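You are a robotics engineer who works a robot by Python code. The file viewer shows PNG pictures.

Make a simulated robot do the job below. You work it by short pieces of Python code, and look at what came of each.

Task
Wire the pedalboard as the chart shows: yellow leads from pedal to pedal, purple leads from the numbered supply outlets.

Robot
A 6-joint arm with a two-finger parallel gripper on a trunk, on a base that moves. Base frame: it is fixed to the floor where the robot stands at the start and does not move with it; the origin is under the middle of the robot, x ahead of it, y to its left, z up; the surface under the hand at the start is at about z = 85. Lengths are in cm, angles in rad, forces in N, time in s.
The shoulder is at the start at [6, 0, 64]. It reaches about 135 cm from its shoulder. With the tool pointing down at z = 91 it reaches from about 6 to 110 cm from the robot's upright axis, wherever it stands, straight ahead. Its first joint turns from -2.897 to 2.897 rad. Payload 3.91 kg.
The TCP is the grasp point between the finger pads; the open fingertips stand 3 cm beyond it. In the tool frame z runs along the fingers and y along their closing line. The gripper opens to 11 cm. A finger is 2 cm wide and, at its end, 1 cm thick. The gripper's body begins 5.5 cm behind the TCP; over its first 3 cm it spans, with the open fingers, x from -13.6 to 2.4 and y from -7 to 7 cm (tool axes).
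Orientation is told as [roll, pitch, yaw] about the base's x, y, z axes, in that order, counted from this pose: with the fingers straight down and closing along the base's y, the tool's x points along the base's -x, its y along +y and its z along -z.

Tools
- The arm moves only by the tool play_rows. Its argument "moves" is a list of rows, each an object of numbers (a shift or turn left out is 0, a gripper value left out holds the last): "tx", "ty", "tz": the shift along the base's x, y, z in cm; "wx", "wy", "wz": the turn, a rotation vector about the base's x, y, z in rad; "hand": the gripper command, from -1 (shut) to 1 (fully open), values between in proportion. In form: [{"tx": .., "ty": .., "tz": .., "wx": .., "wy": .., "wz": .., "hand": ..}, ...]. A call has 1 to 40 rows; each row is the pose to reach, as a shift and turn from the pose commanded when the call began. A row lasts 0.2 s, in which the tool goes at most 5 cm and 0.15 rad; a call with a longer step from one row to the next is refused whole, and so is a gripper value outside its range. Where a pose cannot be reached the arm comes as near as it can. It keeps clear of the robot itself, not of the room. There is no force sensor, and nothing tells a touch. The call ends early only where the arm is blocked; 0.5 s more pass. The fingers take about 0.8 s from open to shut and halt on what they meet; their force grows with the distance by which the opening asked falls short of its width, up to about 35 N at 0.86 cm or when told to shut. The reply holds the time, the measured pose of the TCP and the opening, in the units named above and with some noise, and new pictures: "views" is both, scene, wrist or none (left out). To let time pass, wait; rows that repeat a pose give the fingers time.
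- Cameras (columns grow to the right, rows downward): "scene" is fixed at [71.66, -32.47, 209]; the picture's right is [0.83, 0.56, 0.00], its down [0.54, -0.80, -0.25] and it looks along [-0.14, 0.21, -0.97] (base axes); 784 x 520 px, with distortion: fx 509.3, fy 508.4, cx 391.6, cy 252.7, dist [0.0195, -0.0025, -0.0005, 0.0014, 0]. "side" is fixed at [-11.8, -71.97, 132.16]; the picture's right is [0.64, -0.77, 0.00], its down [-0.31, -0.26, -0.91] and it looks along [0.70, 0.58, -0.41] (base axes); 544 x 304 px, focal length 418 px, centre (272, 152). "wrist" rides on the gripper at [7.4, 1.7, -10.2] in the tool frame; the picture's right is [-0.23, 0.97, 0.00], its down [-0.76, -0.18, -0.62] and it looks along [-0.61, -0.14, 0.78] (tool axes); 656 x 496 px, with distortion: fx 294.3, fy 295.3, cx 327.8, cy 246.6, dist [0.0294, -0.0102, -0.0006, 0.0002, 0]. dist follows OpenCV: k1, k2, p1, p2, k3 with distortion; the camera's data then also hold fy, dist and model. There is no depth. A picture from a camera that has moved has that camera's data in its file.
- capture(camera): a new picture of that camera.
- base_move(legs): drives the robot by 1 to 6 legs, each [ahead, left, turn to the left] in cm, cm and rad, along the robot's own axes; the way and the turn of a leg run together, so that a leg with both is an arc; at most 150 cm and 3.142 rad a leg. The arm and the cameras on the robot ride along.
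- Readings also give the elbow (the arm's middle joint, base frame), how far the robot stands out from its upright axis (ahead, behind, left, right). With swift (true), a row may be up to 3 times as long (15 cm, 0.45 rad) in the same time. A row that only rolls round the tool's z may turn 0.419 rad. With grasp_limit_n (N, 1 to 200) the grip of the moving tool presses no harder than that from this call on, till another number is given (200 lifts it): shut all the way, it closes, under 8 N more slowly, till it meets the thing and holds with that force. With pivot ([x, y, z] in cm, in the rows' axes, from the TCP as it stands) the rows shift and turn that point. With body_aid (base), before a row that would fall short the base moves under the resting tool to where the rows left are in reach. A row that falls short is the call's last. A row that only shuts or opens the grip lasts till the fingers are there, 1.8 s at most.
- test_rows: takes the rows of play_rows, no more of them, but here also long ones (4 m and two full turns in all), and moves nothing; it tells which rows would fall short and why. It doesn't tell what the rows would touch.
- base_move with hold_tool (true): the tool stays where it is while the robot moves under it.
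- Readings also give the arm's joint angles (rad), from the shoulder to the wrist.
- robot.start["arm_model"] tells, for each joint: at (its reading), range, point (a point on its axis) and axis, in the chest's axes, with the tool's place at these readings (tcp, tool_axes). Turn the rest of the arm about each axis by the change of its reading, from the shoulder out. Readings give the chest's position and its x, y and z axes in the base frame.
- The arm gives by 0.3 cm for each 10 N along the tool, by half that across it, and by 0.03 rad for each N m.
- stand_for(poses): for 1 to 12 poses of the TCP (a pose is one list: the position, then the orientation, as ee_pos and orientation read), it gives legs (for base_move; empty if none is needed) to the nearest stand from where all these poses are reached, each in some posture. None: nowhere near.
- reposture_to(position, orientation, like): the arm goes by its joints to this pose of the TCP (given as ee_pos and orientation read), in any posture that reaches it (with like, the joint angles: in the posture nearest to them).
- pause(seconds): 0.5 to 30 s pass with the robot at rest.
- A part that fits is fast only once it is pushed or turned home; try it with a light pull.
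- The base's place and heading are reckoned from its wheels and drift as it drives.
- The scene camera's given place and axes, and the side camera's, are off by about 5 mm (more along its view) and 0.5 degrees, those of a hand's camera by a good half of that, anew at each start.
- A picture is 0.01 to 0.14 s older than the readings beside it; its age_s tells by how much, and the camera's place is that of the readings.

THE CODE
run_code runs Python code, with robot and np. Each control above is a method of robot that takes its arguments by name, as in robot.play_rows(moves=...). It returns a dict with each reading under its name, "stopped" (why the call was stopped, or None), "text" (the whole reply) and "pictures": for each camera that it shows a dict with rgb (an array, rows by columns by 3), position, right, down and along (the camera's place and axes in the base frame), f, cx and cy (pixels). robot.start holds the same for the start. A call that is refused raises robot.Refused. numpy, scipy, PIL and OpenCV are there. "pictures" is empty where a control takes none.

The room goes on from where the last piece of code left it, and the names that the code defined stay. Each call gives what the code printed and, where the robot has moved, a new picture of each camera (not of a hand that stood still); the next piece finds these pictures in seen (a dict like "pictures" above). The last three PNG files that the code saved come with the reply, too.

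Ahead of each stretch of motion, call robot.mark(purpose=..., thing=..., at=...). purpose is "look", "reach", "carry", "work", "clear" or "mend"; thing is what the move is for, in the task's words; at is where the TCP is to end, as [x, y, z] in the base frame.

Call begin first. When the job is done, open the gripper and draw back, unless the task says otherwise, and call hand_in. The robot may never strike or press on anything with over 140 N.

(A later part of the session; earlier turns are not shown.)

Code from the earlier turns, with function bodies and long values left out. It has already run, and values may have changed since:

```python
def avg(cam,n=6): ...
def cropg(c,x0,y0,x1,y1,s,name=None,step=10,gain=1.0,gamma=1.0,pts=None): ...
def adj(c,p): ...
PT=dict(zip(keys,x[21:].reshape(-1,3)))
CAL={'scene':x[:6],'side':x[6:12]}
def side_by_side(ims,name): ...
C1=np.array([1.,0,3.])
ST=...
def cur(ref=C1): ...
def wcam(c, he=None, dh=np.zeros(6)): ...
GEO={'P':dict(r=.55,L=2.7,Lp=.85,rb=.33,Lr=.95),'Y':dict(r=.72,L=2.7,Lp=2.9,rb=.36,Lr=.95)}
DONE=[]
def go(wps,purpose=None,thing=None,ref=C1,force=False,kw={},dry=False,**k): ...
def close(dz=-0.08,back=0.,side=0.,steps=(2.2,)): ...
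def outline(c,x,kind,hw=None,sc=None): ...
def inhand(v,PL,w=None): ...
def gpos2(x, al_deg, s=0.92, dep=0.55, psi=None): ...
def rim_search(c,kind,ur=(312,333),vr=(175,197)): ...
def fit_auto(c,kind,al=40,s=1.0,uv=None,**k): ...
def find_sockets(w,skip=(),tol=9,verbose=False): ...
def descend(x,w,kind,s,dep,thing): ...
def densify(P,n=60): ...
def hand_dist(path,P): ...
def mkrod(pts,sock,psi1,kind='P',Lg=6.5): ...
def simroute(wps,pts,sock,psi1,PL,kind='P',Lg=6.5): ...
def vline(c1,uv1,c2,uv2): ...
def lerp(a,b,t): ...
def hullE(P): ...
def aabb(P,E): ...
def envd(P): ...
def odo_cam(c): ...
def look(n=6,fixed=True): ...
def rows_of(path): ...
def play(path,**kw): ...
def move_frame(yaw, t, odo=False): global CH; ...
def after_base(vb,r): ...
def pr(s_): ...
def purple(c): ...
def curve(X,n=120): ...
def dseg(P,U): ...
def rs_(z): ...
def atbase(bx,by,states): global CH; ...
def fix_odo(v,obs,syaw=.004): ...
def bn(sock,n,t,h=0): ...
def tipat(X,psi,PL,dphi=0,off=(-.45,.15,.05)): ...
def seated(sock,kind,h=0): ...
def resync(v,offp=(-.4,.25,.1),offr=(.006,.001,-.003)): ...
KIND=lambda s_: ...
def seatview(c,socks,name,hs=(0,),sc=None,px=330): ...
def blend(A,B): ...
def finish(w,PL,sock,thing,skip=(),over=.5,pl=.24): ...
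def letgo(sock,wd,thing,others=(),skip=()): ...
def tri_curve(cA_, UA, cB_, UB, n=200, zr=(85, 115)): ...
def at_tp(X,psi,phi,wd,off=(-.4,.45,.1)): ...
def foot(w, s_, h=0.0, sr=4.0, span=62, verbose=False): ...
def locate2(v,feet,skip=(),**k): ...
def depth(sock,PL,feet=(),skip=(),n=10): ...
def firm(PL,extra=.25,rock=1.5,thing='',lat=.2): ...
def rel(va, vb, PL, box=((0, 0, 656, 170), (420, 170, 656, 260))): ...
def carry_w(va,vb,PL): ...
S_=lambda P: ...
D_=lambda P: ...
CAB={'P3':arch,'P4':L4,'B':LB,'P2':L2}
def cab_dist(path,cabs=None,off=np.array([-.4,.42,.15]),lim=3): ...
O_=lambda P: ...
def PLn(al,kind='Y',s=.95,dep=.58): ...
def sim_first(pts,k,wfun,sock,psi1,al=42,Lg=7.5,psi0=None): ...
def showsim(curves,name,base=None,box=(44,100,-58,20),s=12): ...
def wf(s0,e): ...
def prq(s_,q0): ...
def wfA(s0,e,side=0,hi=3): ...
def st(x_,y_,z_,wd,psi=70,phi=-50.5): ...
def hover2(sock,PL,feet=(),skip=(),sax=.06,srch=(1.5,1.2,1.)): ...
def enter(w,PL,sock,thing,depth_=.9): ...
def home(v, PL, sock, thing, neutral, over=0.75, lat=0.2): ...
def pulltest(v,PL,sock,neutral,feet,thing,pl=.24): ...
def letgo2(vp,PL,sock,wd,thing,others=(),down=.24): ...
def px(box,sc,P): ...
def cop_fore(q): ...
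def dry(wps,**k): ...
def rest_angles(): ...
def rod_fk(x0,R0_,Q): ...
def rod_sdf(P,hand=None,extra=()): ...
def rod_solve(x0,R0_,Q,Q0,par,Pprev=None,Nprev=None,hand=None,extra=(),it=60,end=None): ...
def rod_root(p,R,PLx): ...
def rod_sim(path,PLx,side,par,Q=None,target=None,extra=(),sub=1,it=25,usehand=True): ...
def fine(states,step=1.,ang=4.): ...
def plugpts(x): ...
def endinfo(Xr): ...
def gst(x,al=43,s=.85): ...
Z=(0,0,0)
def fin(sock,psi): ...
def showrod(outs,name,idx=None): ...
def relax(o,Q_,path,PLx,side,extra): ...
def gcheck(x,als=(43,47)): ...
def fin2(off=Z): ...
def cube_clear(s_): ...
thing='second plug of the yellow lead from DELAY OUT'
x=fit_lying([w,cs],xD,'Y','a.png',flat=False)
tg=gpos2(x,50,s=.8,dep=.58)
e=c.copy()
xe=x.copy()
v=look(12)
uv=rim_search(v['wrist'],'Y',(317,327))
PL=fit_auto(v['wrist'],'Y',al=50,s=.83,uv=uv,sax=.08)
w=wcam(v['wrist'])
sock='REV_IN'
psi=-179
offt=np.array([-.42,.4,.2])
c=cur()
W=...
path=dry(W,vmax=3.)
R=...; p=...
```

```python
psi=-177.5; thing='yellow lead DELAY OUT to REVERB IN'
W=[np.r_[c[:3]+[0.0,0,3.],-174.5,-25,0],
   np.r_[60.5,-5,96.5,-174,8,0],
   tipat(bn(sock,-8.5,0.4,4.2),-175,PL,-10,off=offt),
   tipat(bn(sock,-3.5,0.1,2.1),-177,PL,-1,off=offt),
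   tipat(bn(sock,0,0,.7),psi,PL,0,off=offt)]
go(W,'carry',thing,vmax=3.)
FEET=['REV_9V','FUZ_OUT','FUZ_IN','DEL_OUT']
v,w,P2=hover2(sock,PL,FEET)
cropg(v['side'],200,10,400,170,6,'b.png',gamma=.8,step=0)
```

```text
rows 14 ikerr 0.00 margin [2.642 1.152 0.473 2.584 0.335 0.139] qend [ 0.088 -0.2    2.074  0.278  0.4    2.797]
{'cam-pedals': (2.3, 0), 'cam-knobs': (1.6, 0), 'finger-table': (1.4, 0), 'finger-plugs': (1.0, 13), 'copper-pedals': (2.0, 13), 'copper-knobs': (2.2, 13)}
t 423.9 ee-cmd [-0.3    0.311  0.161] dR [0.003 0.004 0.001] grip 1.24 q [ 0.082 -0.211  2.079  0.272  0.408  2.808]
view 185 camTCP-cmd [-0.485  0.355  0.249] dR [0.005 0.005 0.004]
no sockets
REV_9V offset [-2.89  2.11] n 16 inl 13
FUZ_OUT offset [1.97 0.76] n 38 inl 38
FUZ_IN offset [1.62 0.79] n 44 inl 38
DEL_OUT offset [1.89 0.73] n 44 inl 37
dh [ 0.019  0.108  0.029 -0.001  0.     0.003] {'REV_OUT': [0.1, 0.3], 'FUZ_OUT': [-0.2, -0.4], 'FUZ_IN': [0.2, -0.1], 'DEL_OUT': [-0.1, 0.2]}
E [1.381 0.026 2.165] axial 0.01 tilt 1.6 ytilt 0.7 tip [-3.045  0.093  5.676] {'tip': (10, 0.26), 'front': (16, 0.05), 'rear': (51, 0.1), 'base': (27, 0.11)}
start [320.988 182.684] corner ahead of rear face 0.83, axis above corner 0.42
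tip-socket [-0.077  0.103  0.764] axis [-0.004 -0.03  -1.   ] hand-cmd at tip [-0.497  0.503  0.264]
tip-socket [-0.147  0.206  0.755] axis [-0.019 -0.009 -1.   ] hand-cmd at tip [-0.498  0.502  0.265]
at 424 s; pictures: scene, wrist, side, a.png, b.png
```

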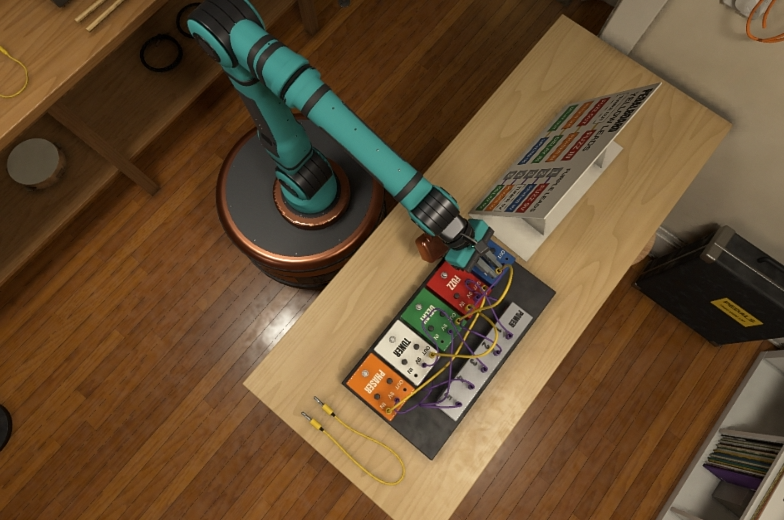

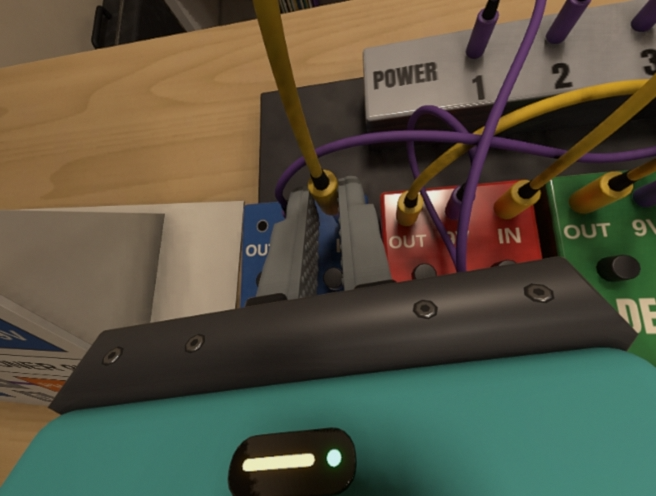

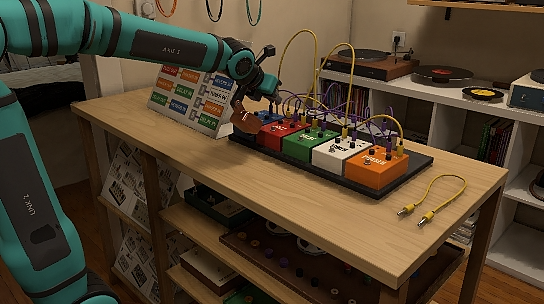

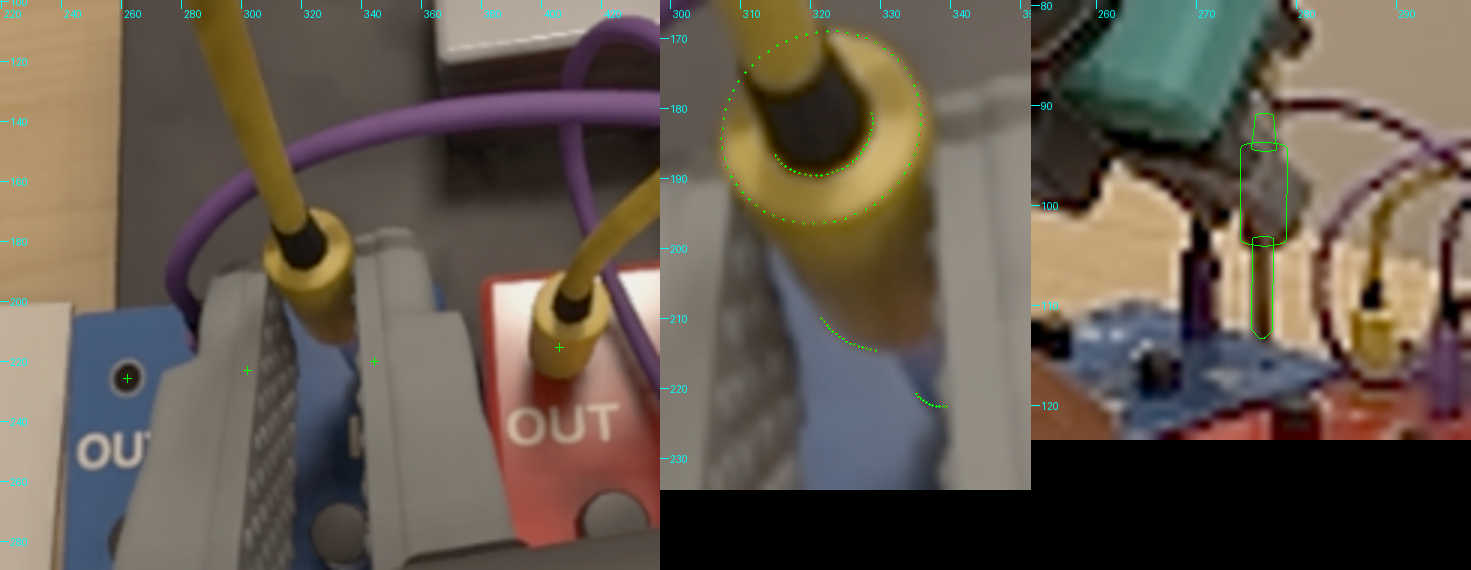

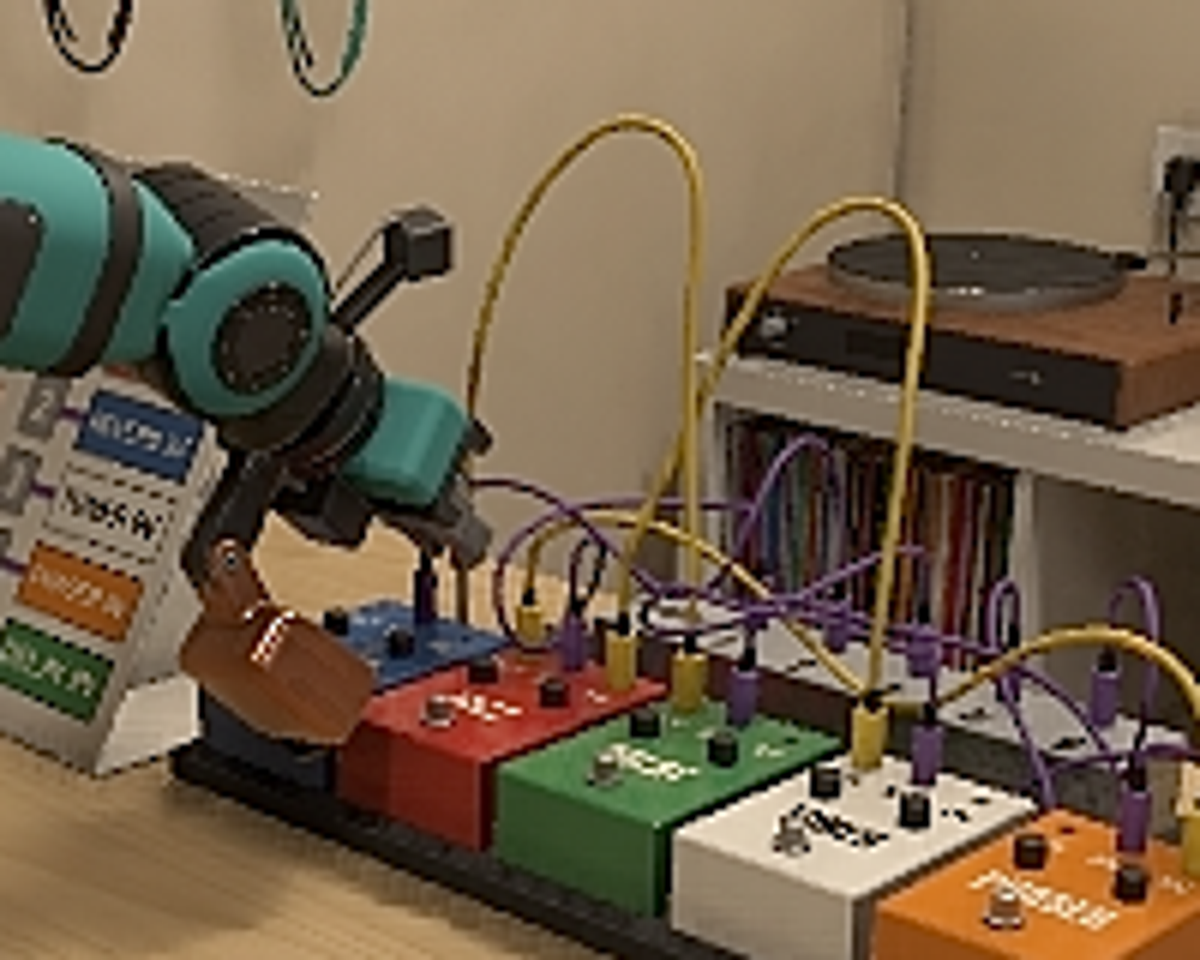

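```python
PL=blend(P2,blend(P2,blend(P2,PL))); neutral=enter(w,PL,sock,thing); print('neutral',neutral)
FEET=['FUZ_OUT','FUZ_IN','DEL_OUT']
v=depth(sock,PL,FEET)
if abs(v['hc'][2]-neutral[2])<.3 and np.hypot(*v['face'][:2])<.2:
    neutral[2]=(neutral[2]+v['hc'][2])/2
    home(v,PL,sock,thing,neutral); v=depth(sock,PL,FEET)
side_by_side([cropg(v['wrist'],220,100,440,290,3,gamma=.7,step=20),v['P']['im'],outline(v['side'],inhand(v,PL,v['w']),'Y')],'a.png')
```

```text
t 424.9 ee-cmd [-0.443  0.439  0.222] dR [ 0.001 -0.003 -0.008] grip 1.24 q [ 0.084 -0.209  2.115  0.307  0.344  2.773]
neutral [-0.498  0.502  0.264]
view 186 camTCP-cmd [-0.313  0.243  0.191] dR [ 0.001 -0.003 -0.004]
n 4 face [-0.02  0.01  2.09] refit rear 4.80 axis [ 0.009 -0.009] low 2.40 hand-cmd [-0.5   0.47  0.31]
{'copper-pedals': (0.8, 0), 'finger-pedals': (0.2, 0), 'finger-knobs': (0.5, 0), 'finger-plugs': (0.5, 0)}
t 426.1 ee-cmd [-0.563  0.303  0.943] dR [ 0.001 -0.015 -0.006] grip 1.24 q [ 0.086 -0.199  2.15   0.37   0.291  2.707]
view 187 camTCP-cmd [-0.61   0.307  0.975] dR [ 0.002 -0.015 -0.002]
n 4 face [-0.02 -0.06  0.08] refit rear 2.83 axis [0.003 0.013] low 0.38 hand-cmd [-0.65  0.39  1.12]
at 426 s; pictures: scene, wrist, side, a.png
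```

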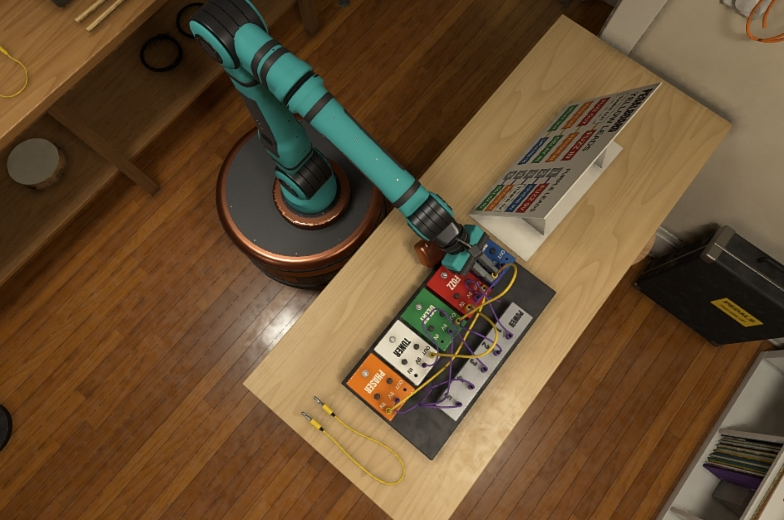

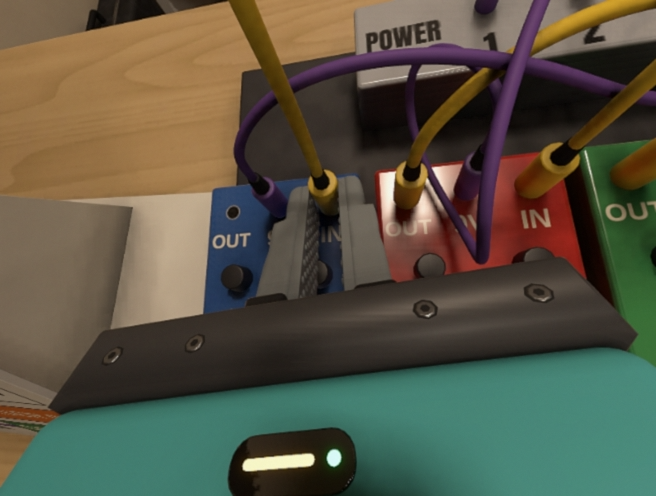

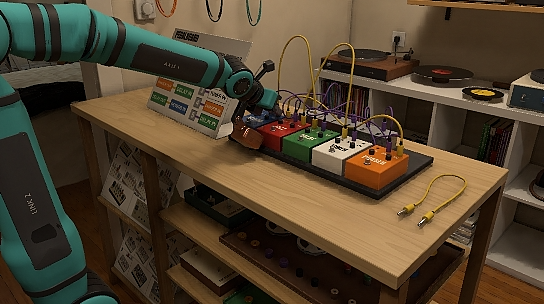

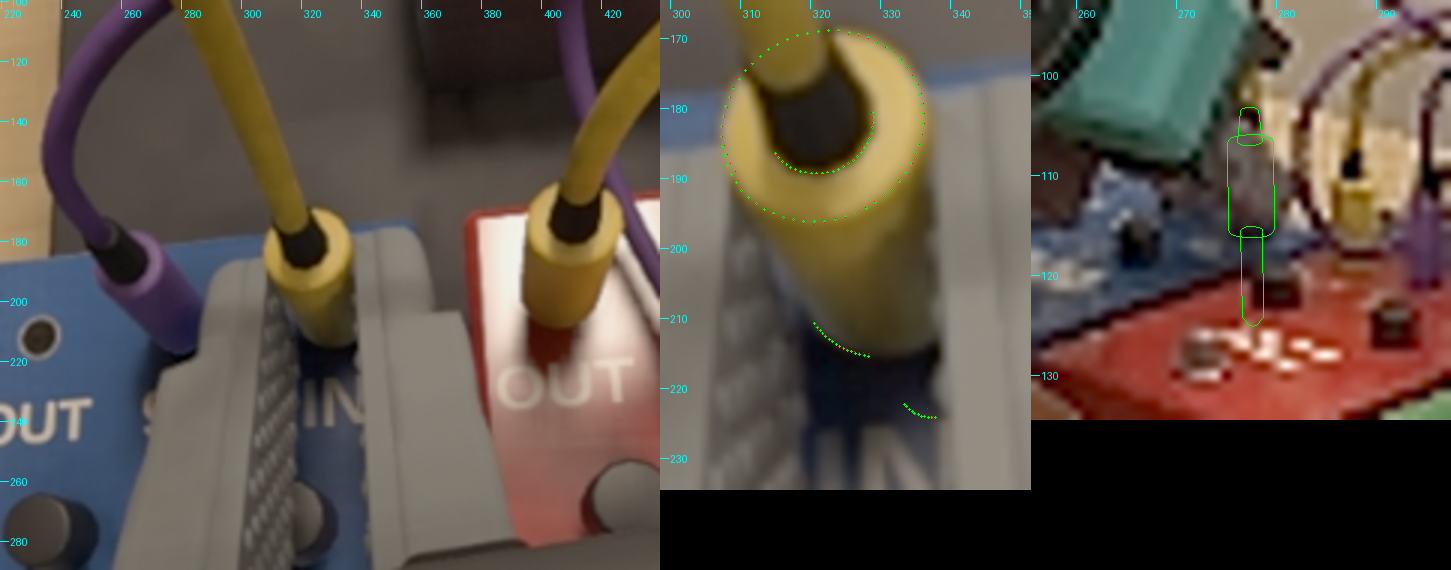

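```python
v,rise=pulltest(v,PL,sock,neutral,FEET,thing)
if rise<.05:
    vp=v; v,w=letgo2(v,PL,sock,1.7,thing,['REV_9V','FUZ_OUT','FUZ_9V'])
```

```text
t 427.0 ee-cmd [-0.227  0.231 -0.061] dR [ 0.003  0.007 -0.003] grip 1.24 q [ 0.087 -0.199  2.14   0.344  0.321  2.733]
view 188 camTCP-cmd [-0.382  0.255  0.001] dR [ 0.003  0.006 -0.   ]
n 4 face [-0.04 -0.07  0.09] refit rear 2.83 axis [-0.001  0.016] low 0.41 hand-cmd [-0.49  0.39  0.05]
moved [-0.025 -0.015 -0.005] turned [-0.     0.02   0.003] pts 57 med err 0.07
pull 0.23 rise -0.005
t 427.9 ee-cmd [-0.537  0.201  0.159] dR [ 0.007  0.001 -0.006] grip 1.67 q [ 0.089 -0.201  2.143  0.367  0.318  2.712]
view 189 camTCP-cmd [-0.605  0.145  0.372] dR [ 0.009  0.    -0.   ]
moved [-0.099 -0.05   0.077] turned [ 0.006 -0.004 -0.   ] pts 60 med err 0.07
at 428 s; pictures: scene, wrist, side, a.png
```

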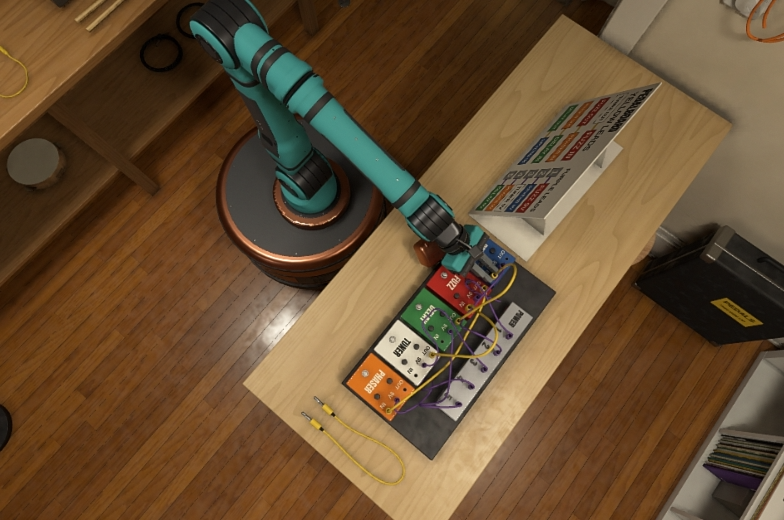

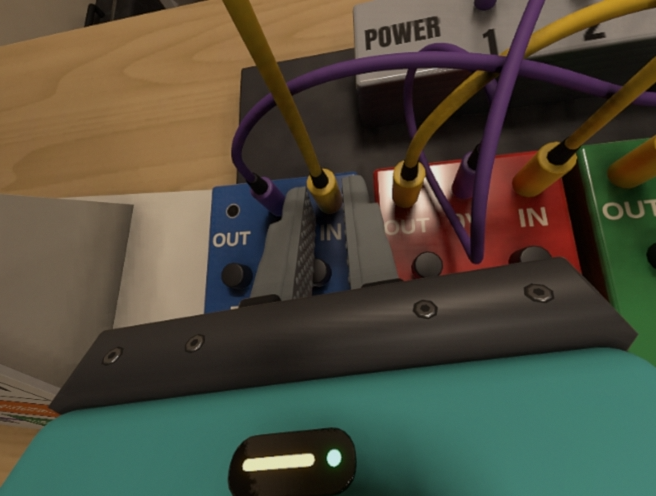

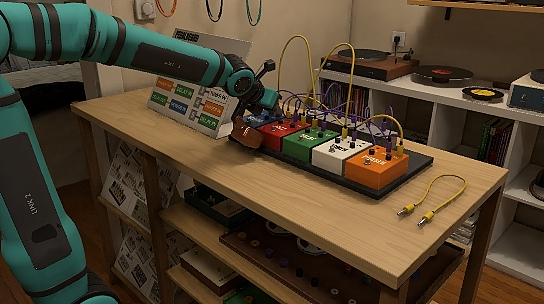

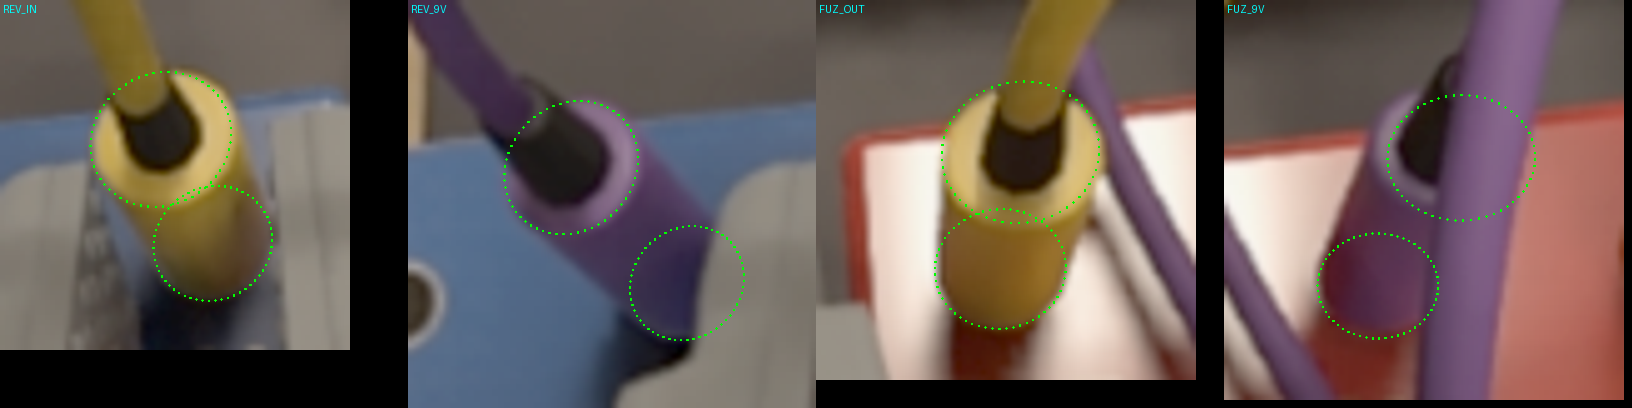

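```python
DONE.append('REV_IN'); print(GEO)
cs=adj(avg('side',16),CAL['side']); cc=adj(avg('scene',16),CAL['scene'])
cropg(cc,405,295,495,385,10,'a.png',gamma=.75,step=10)
cropg(cs,290,90,370,150,14,'b.png',gamma=.75,step=10)
```

```text
{'P': {'r': 0.565, 'L': 2.7, 'Lp': 0.8, 'rb': 0.355, 'Lr': 0.95}, 'Y': {'r': 0.665, 'L': 2.7, 'Lp': 2.95, 'rb': 0.355, 'Lr': 0.95}}
at 428 s; pictures: a.png, b.png
```

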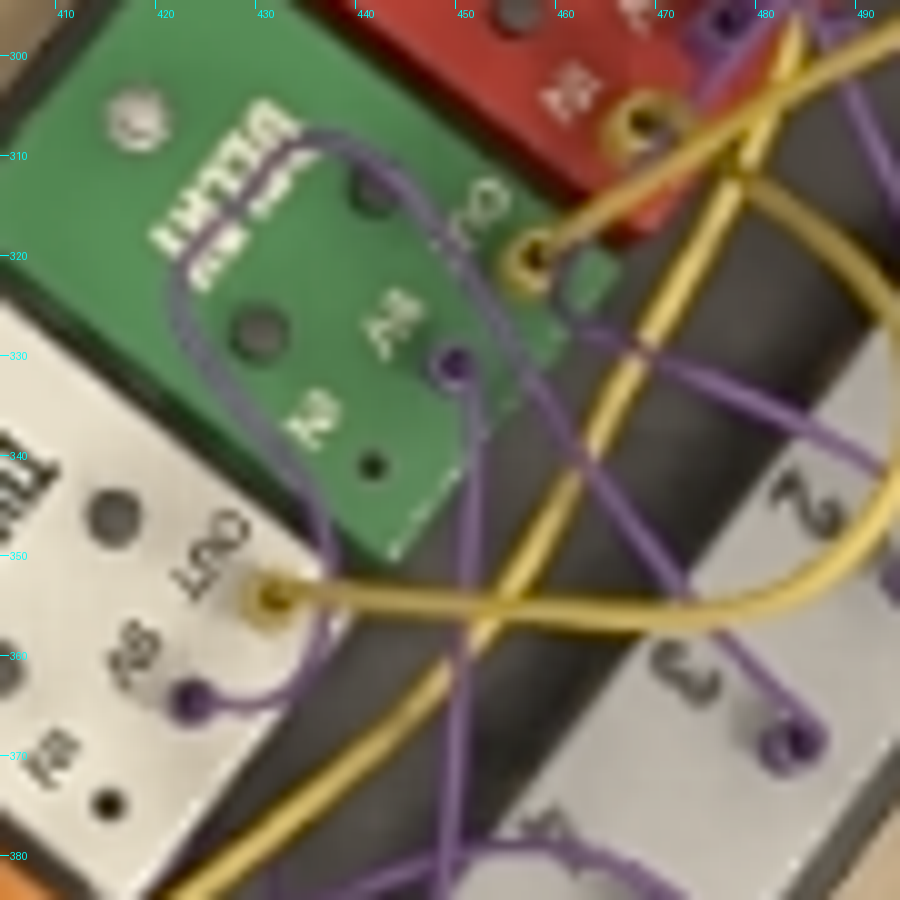

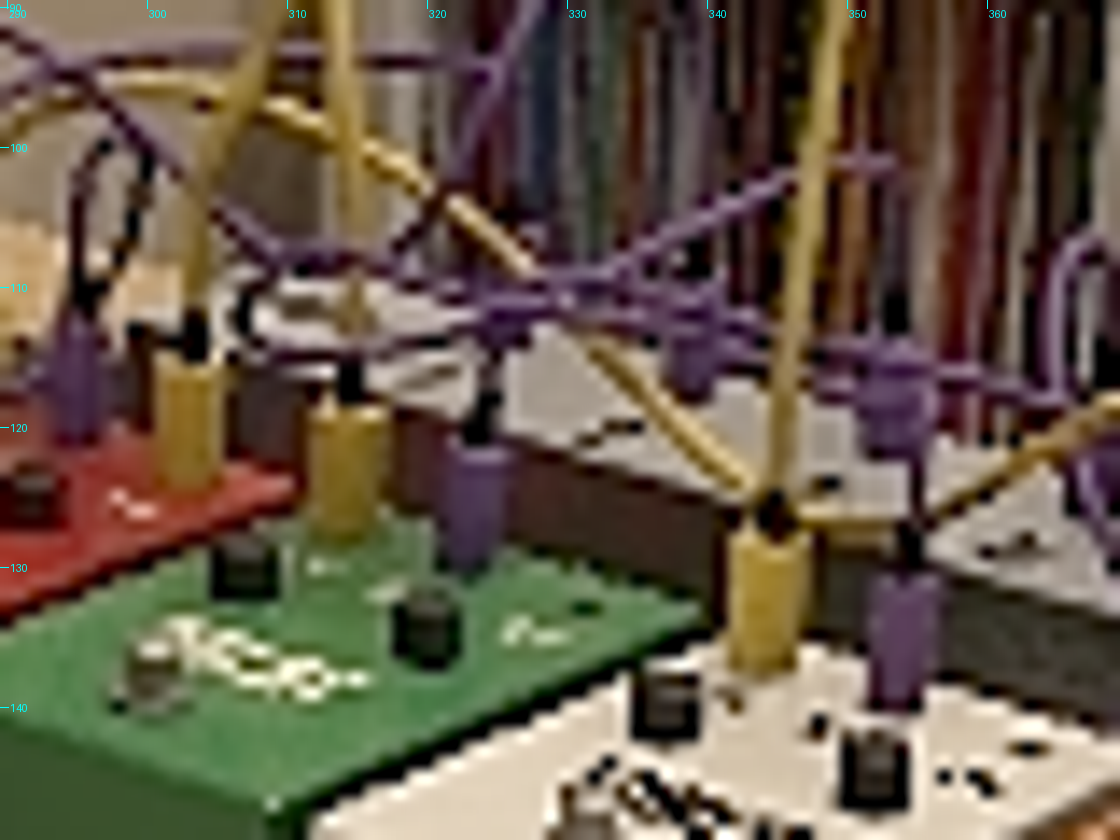

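```python
b1,b2=(405,295),(290,90)
L5=tri_curve(cc,px(b1,10,[(190,700),(260,705),(310,665),(328,580),(315,510),(255,420),(195,345),(180,290),(215,230),(270,165),(320,137),(385,175),(450,255),(535,390),(680,590),(810,725)]),cs,px(b2,14,[(912,530),(912,460),(880,385),(780,335),(640,300),(500,290),(410,270),(330,252),(270,265),(243,310),(265,350),(340,358),(420,345),(520,310),(630,260),(760,190),(860,158),(897,190),(897,300)]))
print(L5[::2].round(1)); CAB['P5']=L5
sock='DEL_9V'; psi=-184.5; PR=PLn(42,'P',s=.85,dep=.55); offt=np.array([-.42,.42,.2])
def rs(n,t,h,w_=1.8,ps=psi,dphi=0): s_=tipat(bn(sock,n,t,-.8+h),ps,PR,dphi,off=offt); s_[5]=w_; return s_
c=cur(); zt=ST['R'][:,2]
W=[np.r_[c[:3]-zt*3.,c[3:]],
   np.r_[69.5,-3,98,-179,46,1.8],
   rs(-10,-3.5,2.8),rs(-8.5,-.2,1.9),rs(-3.,.1,1.45)]
path=dry(W,vmax=3.)
print(np.array([s for p,R,s in path]).round(1)); prq(rs(0,.1,0),[.4,0,2,.3,.5,2.7])
```

```text
[[ 76.  -25.5  95.1]
 [ 77.2 -24.6  96.2]
 [ 77.2 -23.1  97.3]
 [ 76.3 -21.6  97.9]
 [ 74.8 -20.6  98.5]
 [ 73.  -20.1  99. ]
 [ 71.3 -19.4  99.4]
 [ 70.5 -17.8  99.7]
 [ 70.6 -15.9  99.4]
 [ 71.2 -14.5  98.3]
 [ 72.4 -13.8  97. ]
 [ 74.1 -14.   96.2]
 [ 75.8 -14.7  96. ]
 [ 77.5 -15.5  96.3]
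 [ 79.2 -16.3  96.8]
 [ 80.8 -17.   97.3]
 [ 82.5 -17.7  97.9]
 [ 84.3 -18.3  98.2]
 [ 86.1 -18.6  97.9]
 [ 87.1 -18.5  96.3]]
rows 12 ikerr 0.00 margin [2.437 1.124 0.416 2.455 1.368 0.241] qend [ 0.398 -0.168  2.037  0.388  0.602  2.571]
{'copper-pedals': (1.3, 0), 'finger-pedals': (0.9, 0), 'finger-knobs': (0.3, 11), 'finger-plugs': (-0.1, 0)}
cop-fore 6.3 {'P3-fing': (1.4, 0), 'P4-fing': (1.9, 2), 'B-fing': (2.3, 0), 'P2-fing': (2.6, 11), 'P5-body': (2.6, 11), 'P5-fing': (-0.1, 11)}
[[  77.9    0.4   94.1 -177.5   51.8    1.7]
 [  76.     0.2   95.4 -177.5   51.7    1.7]
 [  73.5   -0.4   96.6 -177.8   50.4    1.7]
 [  71.1   -1.6   97.6 -178.3   48.     1.8]
 [  69.2   -3.7   98.  -179.4   45.4    1.8]
 [  68.4   -6.5   97.4 -181.7   43.6    1.8]
 [  68.    -9.4   96.7 -183.6   42.5    1.8]
 [  67.9  -12.2   96.  -184.5   42.     1.8]
 [  68.6  -14.9   95.4 -184.5   42.     1.8]
 [  71.1  -15.9   94.9 -184.5   42.     1.8]
 [  73.4  -16.1   94.8 -184.5   42.     1.8]
 [  74.6  -16.1   94.7 -184.5   42.     1.8]]
[  77.6  -16.4   93.3 -184.5   42.     1.8] q [ 0.38 -0.11  2.01  0.39  0.57  2.58] marg 0.42 err 0.0 {'copper-pedals': 1.6, 'finger-pedals': 0.3, 'finger-knobs': 1.2, 'finger-plugs': -0.2} {'P2-fing': (0.8, 0), 'P5-body': (-0.9, 0), 'P5-fing': (-0.5, 0)}
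at 428 s; pictures: none, as the robot has not moved
```

```python
thing='purple plug in DELAY 9V, which was pushed aslant'
go(W,'mend',thing,vmax=3.)
v=look(12); FEET=['DEL_OUT','TUN_OUT','FUZ_IN','TUN_9V']
w,f=locate2(v,FEET,sp=.2); p,R=w['hand']; print('corner-sock',p+R@C1-PT[sock],'hand-cmd',p+R@C1-cur()[:3])
seatview(w,['DEL_9V','DEL_OUT','TUN_OUT','FUZ_IN'],'a.png',px=380)
cropg(v['wrist'],180,40,500,300,4,'b.png',gamma=.7,step=20)
cs=adj(avg('side',16),CAL['side']); seatview(cs,['REV_IN','REV_9V','FUZ_OUT','TUN_OUT','PHA_IN'],'c.png')
```

```text
rows 12 ikerr 0.00 margin [2.437 1.124 0.416 2.455 1.368 0.241] qend [ 0.398 -0.168  2.037  0.388  0.602  2.571]
{'copper-pedals': (1.3, 0), 'finger-pedals': (0.9, 0), 'finger-knobs': (0.3, 11), 'finger-plugs': (-0.1, 0)}
t 430.9 ee-cmd [-0.425  0.298  0.051] dR [ 0.002  0.001 -0.003] grip 1.74 q [ 0.396 -0.183  2.046  0.38   0.607  2.581]
view 190 camTCP-cmd [-0.386  0.323  0.102] dR [ 0.004  0.003 -0.001]
DEL_OUT offset [-3.02 -2.36] n 25 inl 17
TUN_OUT offset [ 0.73 -0.25] n 23 inl 22
FUZ_IN offset [ 1.44 -0.13] n 45 inl 42
TUN_9V offset [0.08 0.28] n 45 inl 41
dh [-0.081  0.113  0.192 -0.    -0.     0.002] {'PHA_OUT': [-0.0, 0.0], 'TUN_OUT': [-0.2, 0.2], 'FUZ_IN': [-0.0, 0.0], 'TUN_9V': [0.3, -0.3]}
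corner-sock [-2.502  0.113  3.385] hand-cmd [-0.472  0.443  0.285]
at 431 s; pictures: scene, wrist, side, a.png, b.png, c.png
```

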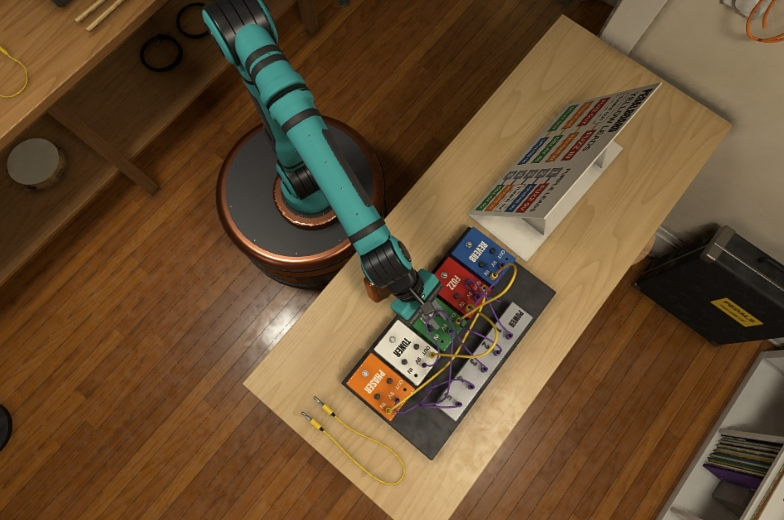

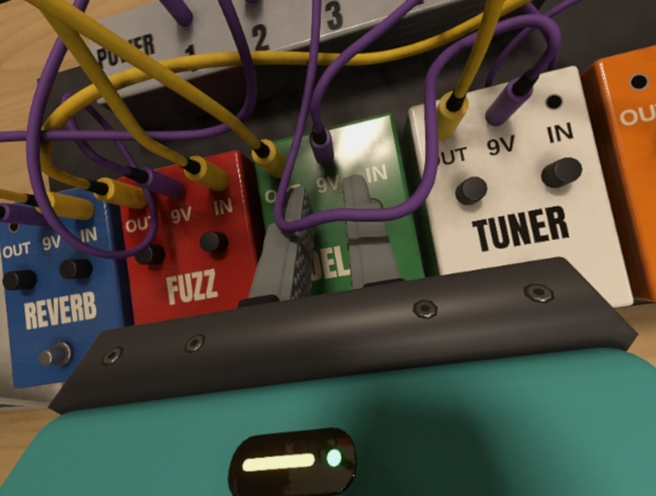

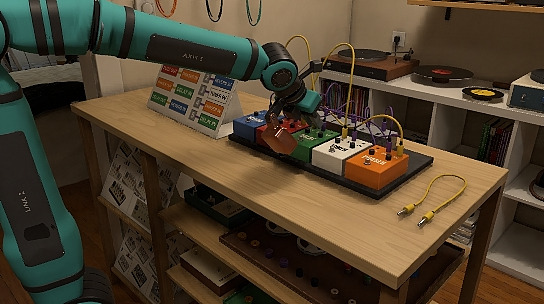

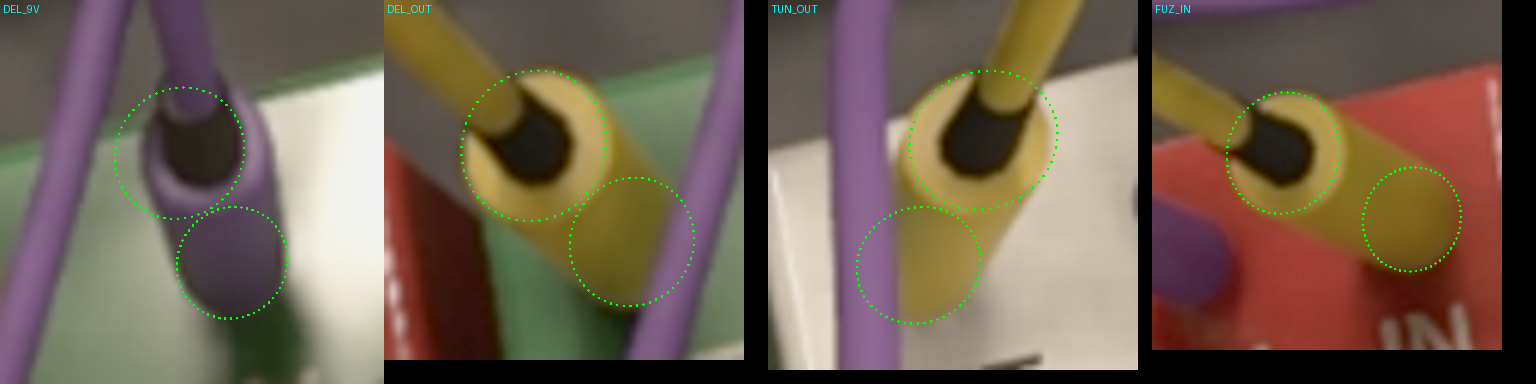

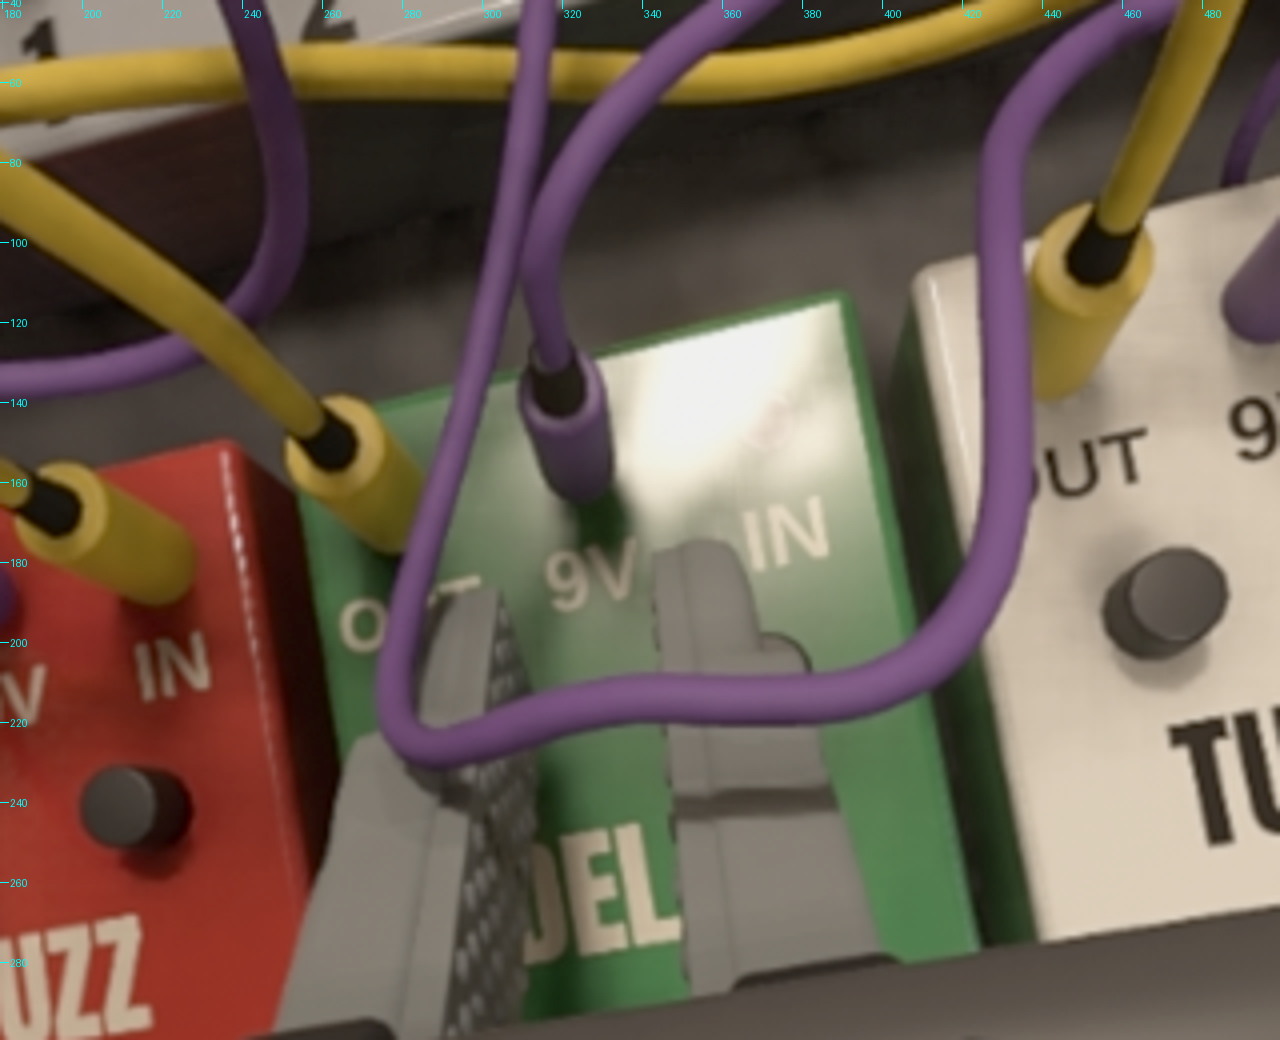

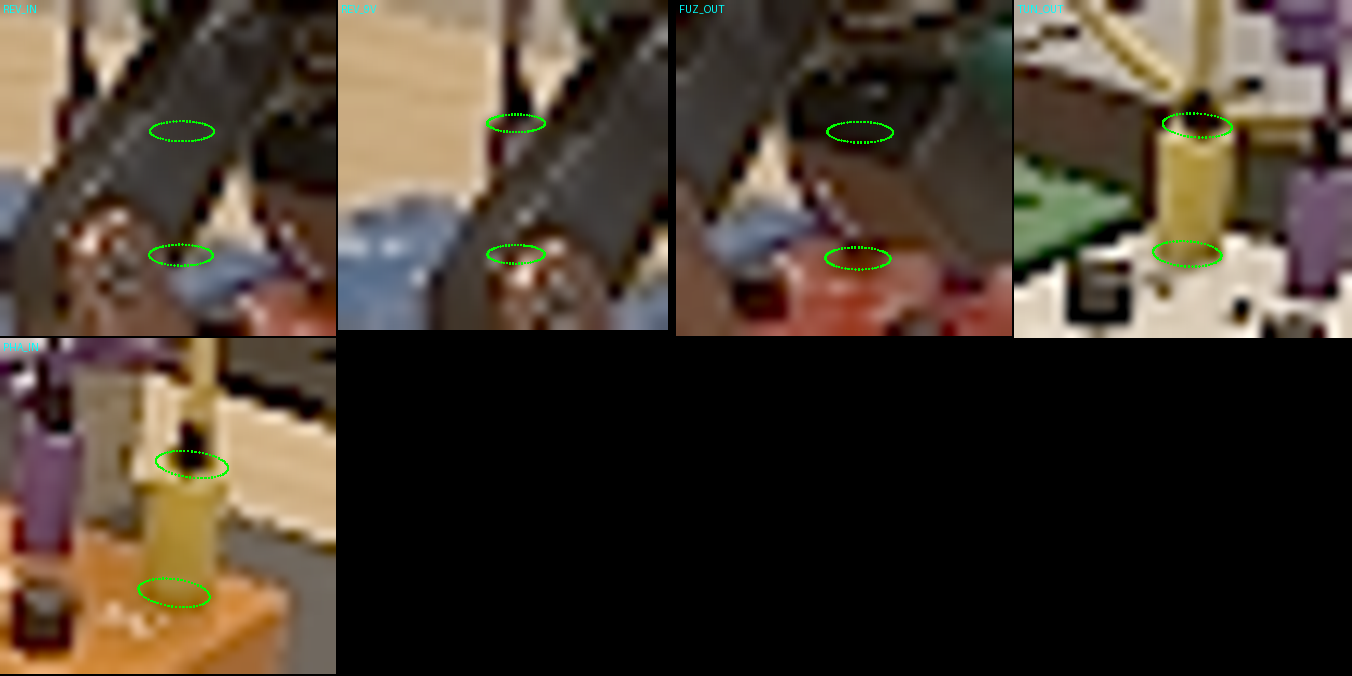

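```python
offt=np.array([-.44,.44,.24])
e=rs(0,.1,-.05,w_=cur()[5]); m=rs(-1.5,.1,.75,w_=cur()[5])
go([m,e],'mend',thing,vmax=1.5)
v=look(12); FEET=['DEL_OUT','TUN_OUT','FUZ_IN','TUN_9V']
w,f=locate2(v,FEET,sp=.2); p,R=w['hand']; print('corner-sock',p+R@C1-PT[sock],'hand-cmd',p+R@C1-cur()[:3])
seatview(w,['DEL_9V','DEL_OUT','TUN_OUT','FUZ_IN'],'a.png',px=380)
cropg(v['wrist'],200,80,460,300,4,'b.png',gamma=.7,step=20)
```

```text
rows 4 ikerr 0.00 margin [2.468 1.307 0.532 2.475 1.411 0.423] qend [ 0.379 -0.113  2.015  0.387  0.565  2.579]
{'finger-pedals': (0.2, 3), 'finger-knobs': (0.2, 0), 'finger-plugs': (-0.2, 3), 'copper-pedals': (1.5, 3)}
t 432.1 ee-cmd [-0.366  0.268  0.071] dR [ 0.002  0.001 -0.003] grip 1.74 q [ 0.379 -0.127  2.023  0.382  0.569  2.587]
view 191 camTCP-cmd [-0.565  0.135  0.32 ] dR [ 0.002  0.002 -0.002]
DEL_OUT offset [-1.69 -2.56] n 26 inl 14
TUN_OUT offset [0.06 0.36] n 45 inl 38
FUZ_IN offset [ 0.08 -0.14] n 45 inl 29
TUN_9V offset [0.67 0.46] n 45 inl 41
dh [ 0.113  0.225 -0.007  0.002 -0.     0.003] {'DEL_IN': [0.1, 0.2], 'TUN_OUT': [0.2, -0.1], 'FUZ_IN': [-0.1, -0.0], 'TUN_9V': [-0.2, -0.1]}
corner-sock [ 0.525 -0.213  1.867] hand-cmd [-0.455  0.37   0.307]
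at 432 s; pictures: scene, wrist, side, a.png, b.png
```

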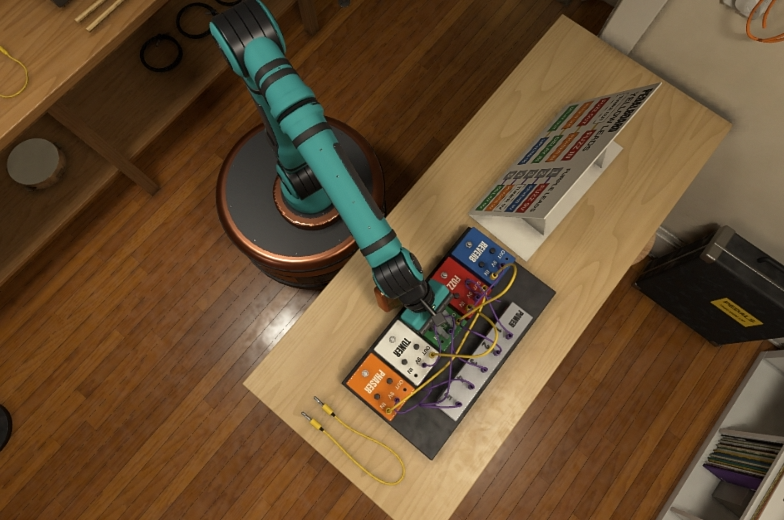

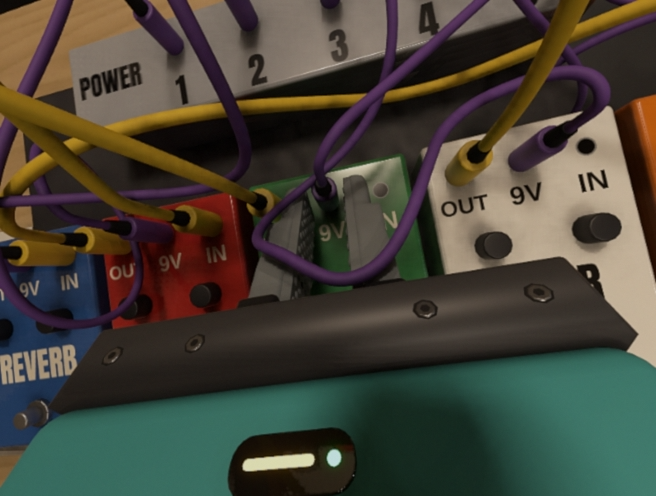

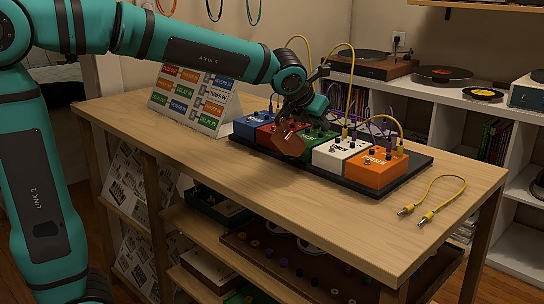

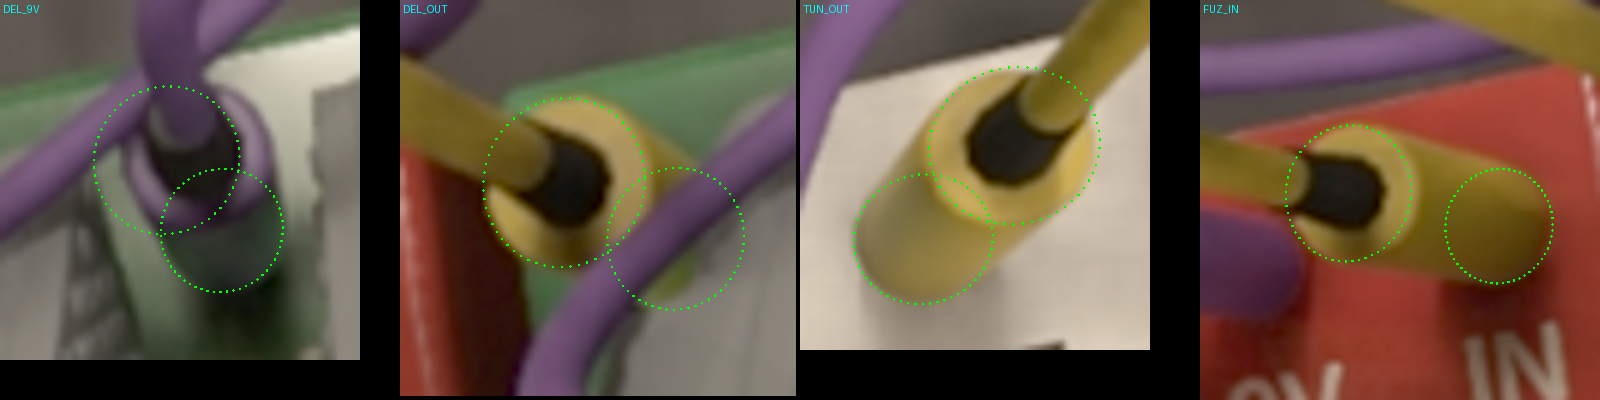

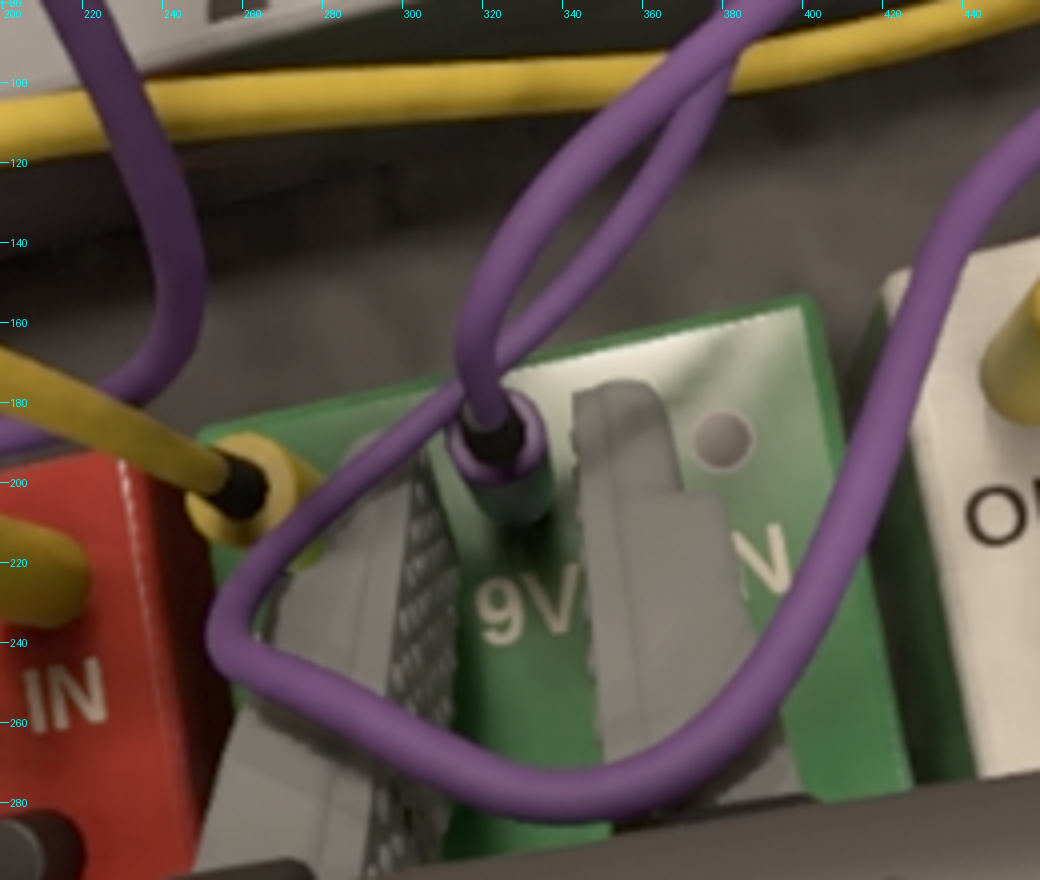

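```python
robot.mark(purpose='mend',thing=thing,at=[float(t) for t in ST['p']])
neutral=np.array([-.45,.40,.27])
close(dz=-0.05,back=0.03,side=-0.12,steps=())
v=look(12); w,f=locate2(v,['TUN_OUT','FUZ_IN','TUN_9V'],sp=.2); p,R=w['hand']; print('corner-sock',p+R@C1-PT[sock],'hand-cmd',p+R@C1-cur()[:3])
PL=fit_auto(v['wrist'],'P',al=42,s=.8,sax=.1); print('face',p+R@(PL['E']+PL['a']*2.7)-PT[sock],'axis',R@PL['a'])
seatview(w,['DEL_9V','DEL_OUT'],'b.png',px=380)
side_by_side([cropg(v['wrist'],220,100,440,290,3,gamma=.7,step=20),PL['im']],'a.png')
```

```text
t 432.8 ee-cmd [-0.285  0.2    0.011] dR [ 0.003  0.001 -0.003] grip 1.05 q [ 0.375 -0.127  2.025  0.38   0.569  2.59 ]
view 192 camTCP-cmd [-0.36   0.17   0.169] dR [ 0.003  0.003 -0.002]
TUN_OUT offset [-0.57  0.47] n 45 inl 42
FUZ_IN offset [ 1.97 -0.74] n 43 inl 34
TUN_9V offset [-0.76  0.96] n 45 inl 42
dh [-0.086  0.193  0.127  0.005 -0.     0.004] {'DEL_IN': [0.1, 0.1], 'TUN_IN': [-0.1, 0.1], 'TUN_OUT': [0.1, -0.0], 'FUZ_IN': [-0.1, 0.0], 'TUN_9V': [-0.0, -0.3]}
corner-sock [ 0.569 -0.087  1.796] hand-cmd [-0.45   0.379  0.286]
E [1.188 0.017 1.943] axial -0.11 tilt 0.5 ytilt -0.7 tip [-1.178 -0.025  4.521] {'front': (21, 0.07), 'rear': (49, 0.28), 'base': (26, 0.14)}
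start [322.5 189. ] corner ahead of rear face 0.91, axis above corner 0.58
face [-0.026 -0.012  0.01 ] axis [-0.011  0.021 -1.   ]
at 433 s; pictures: scene, wrist, side, b.png, a.png
```

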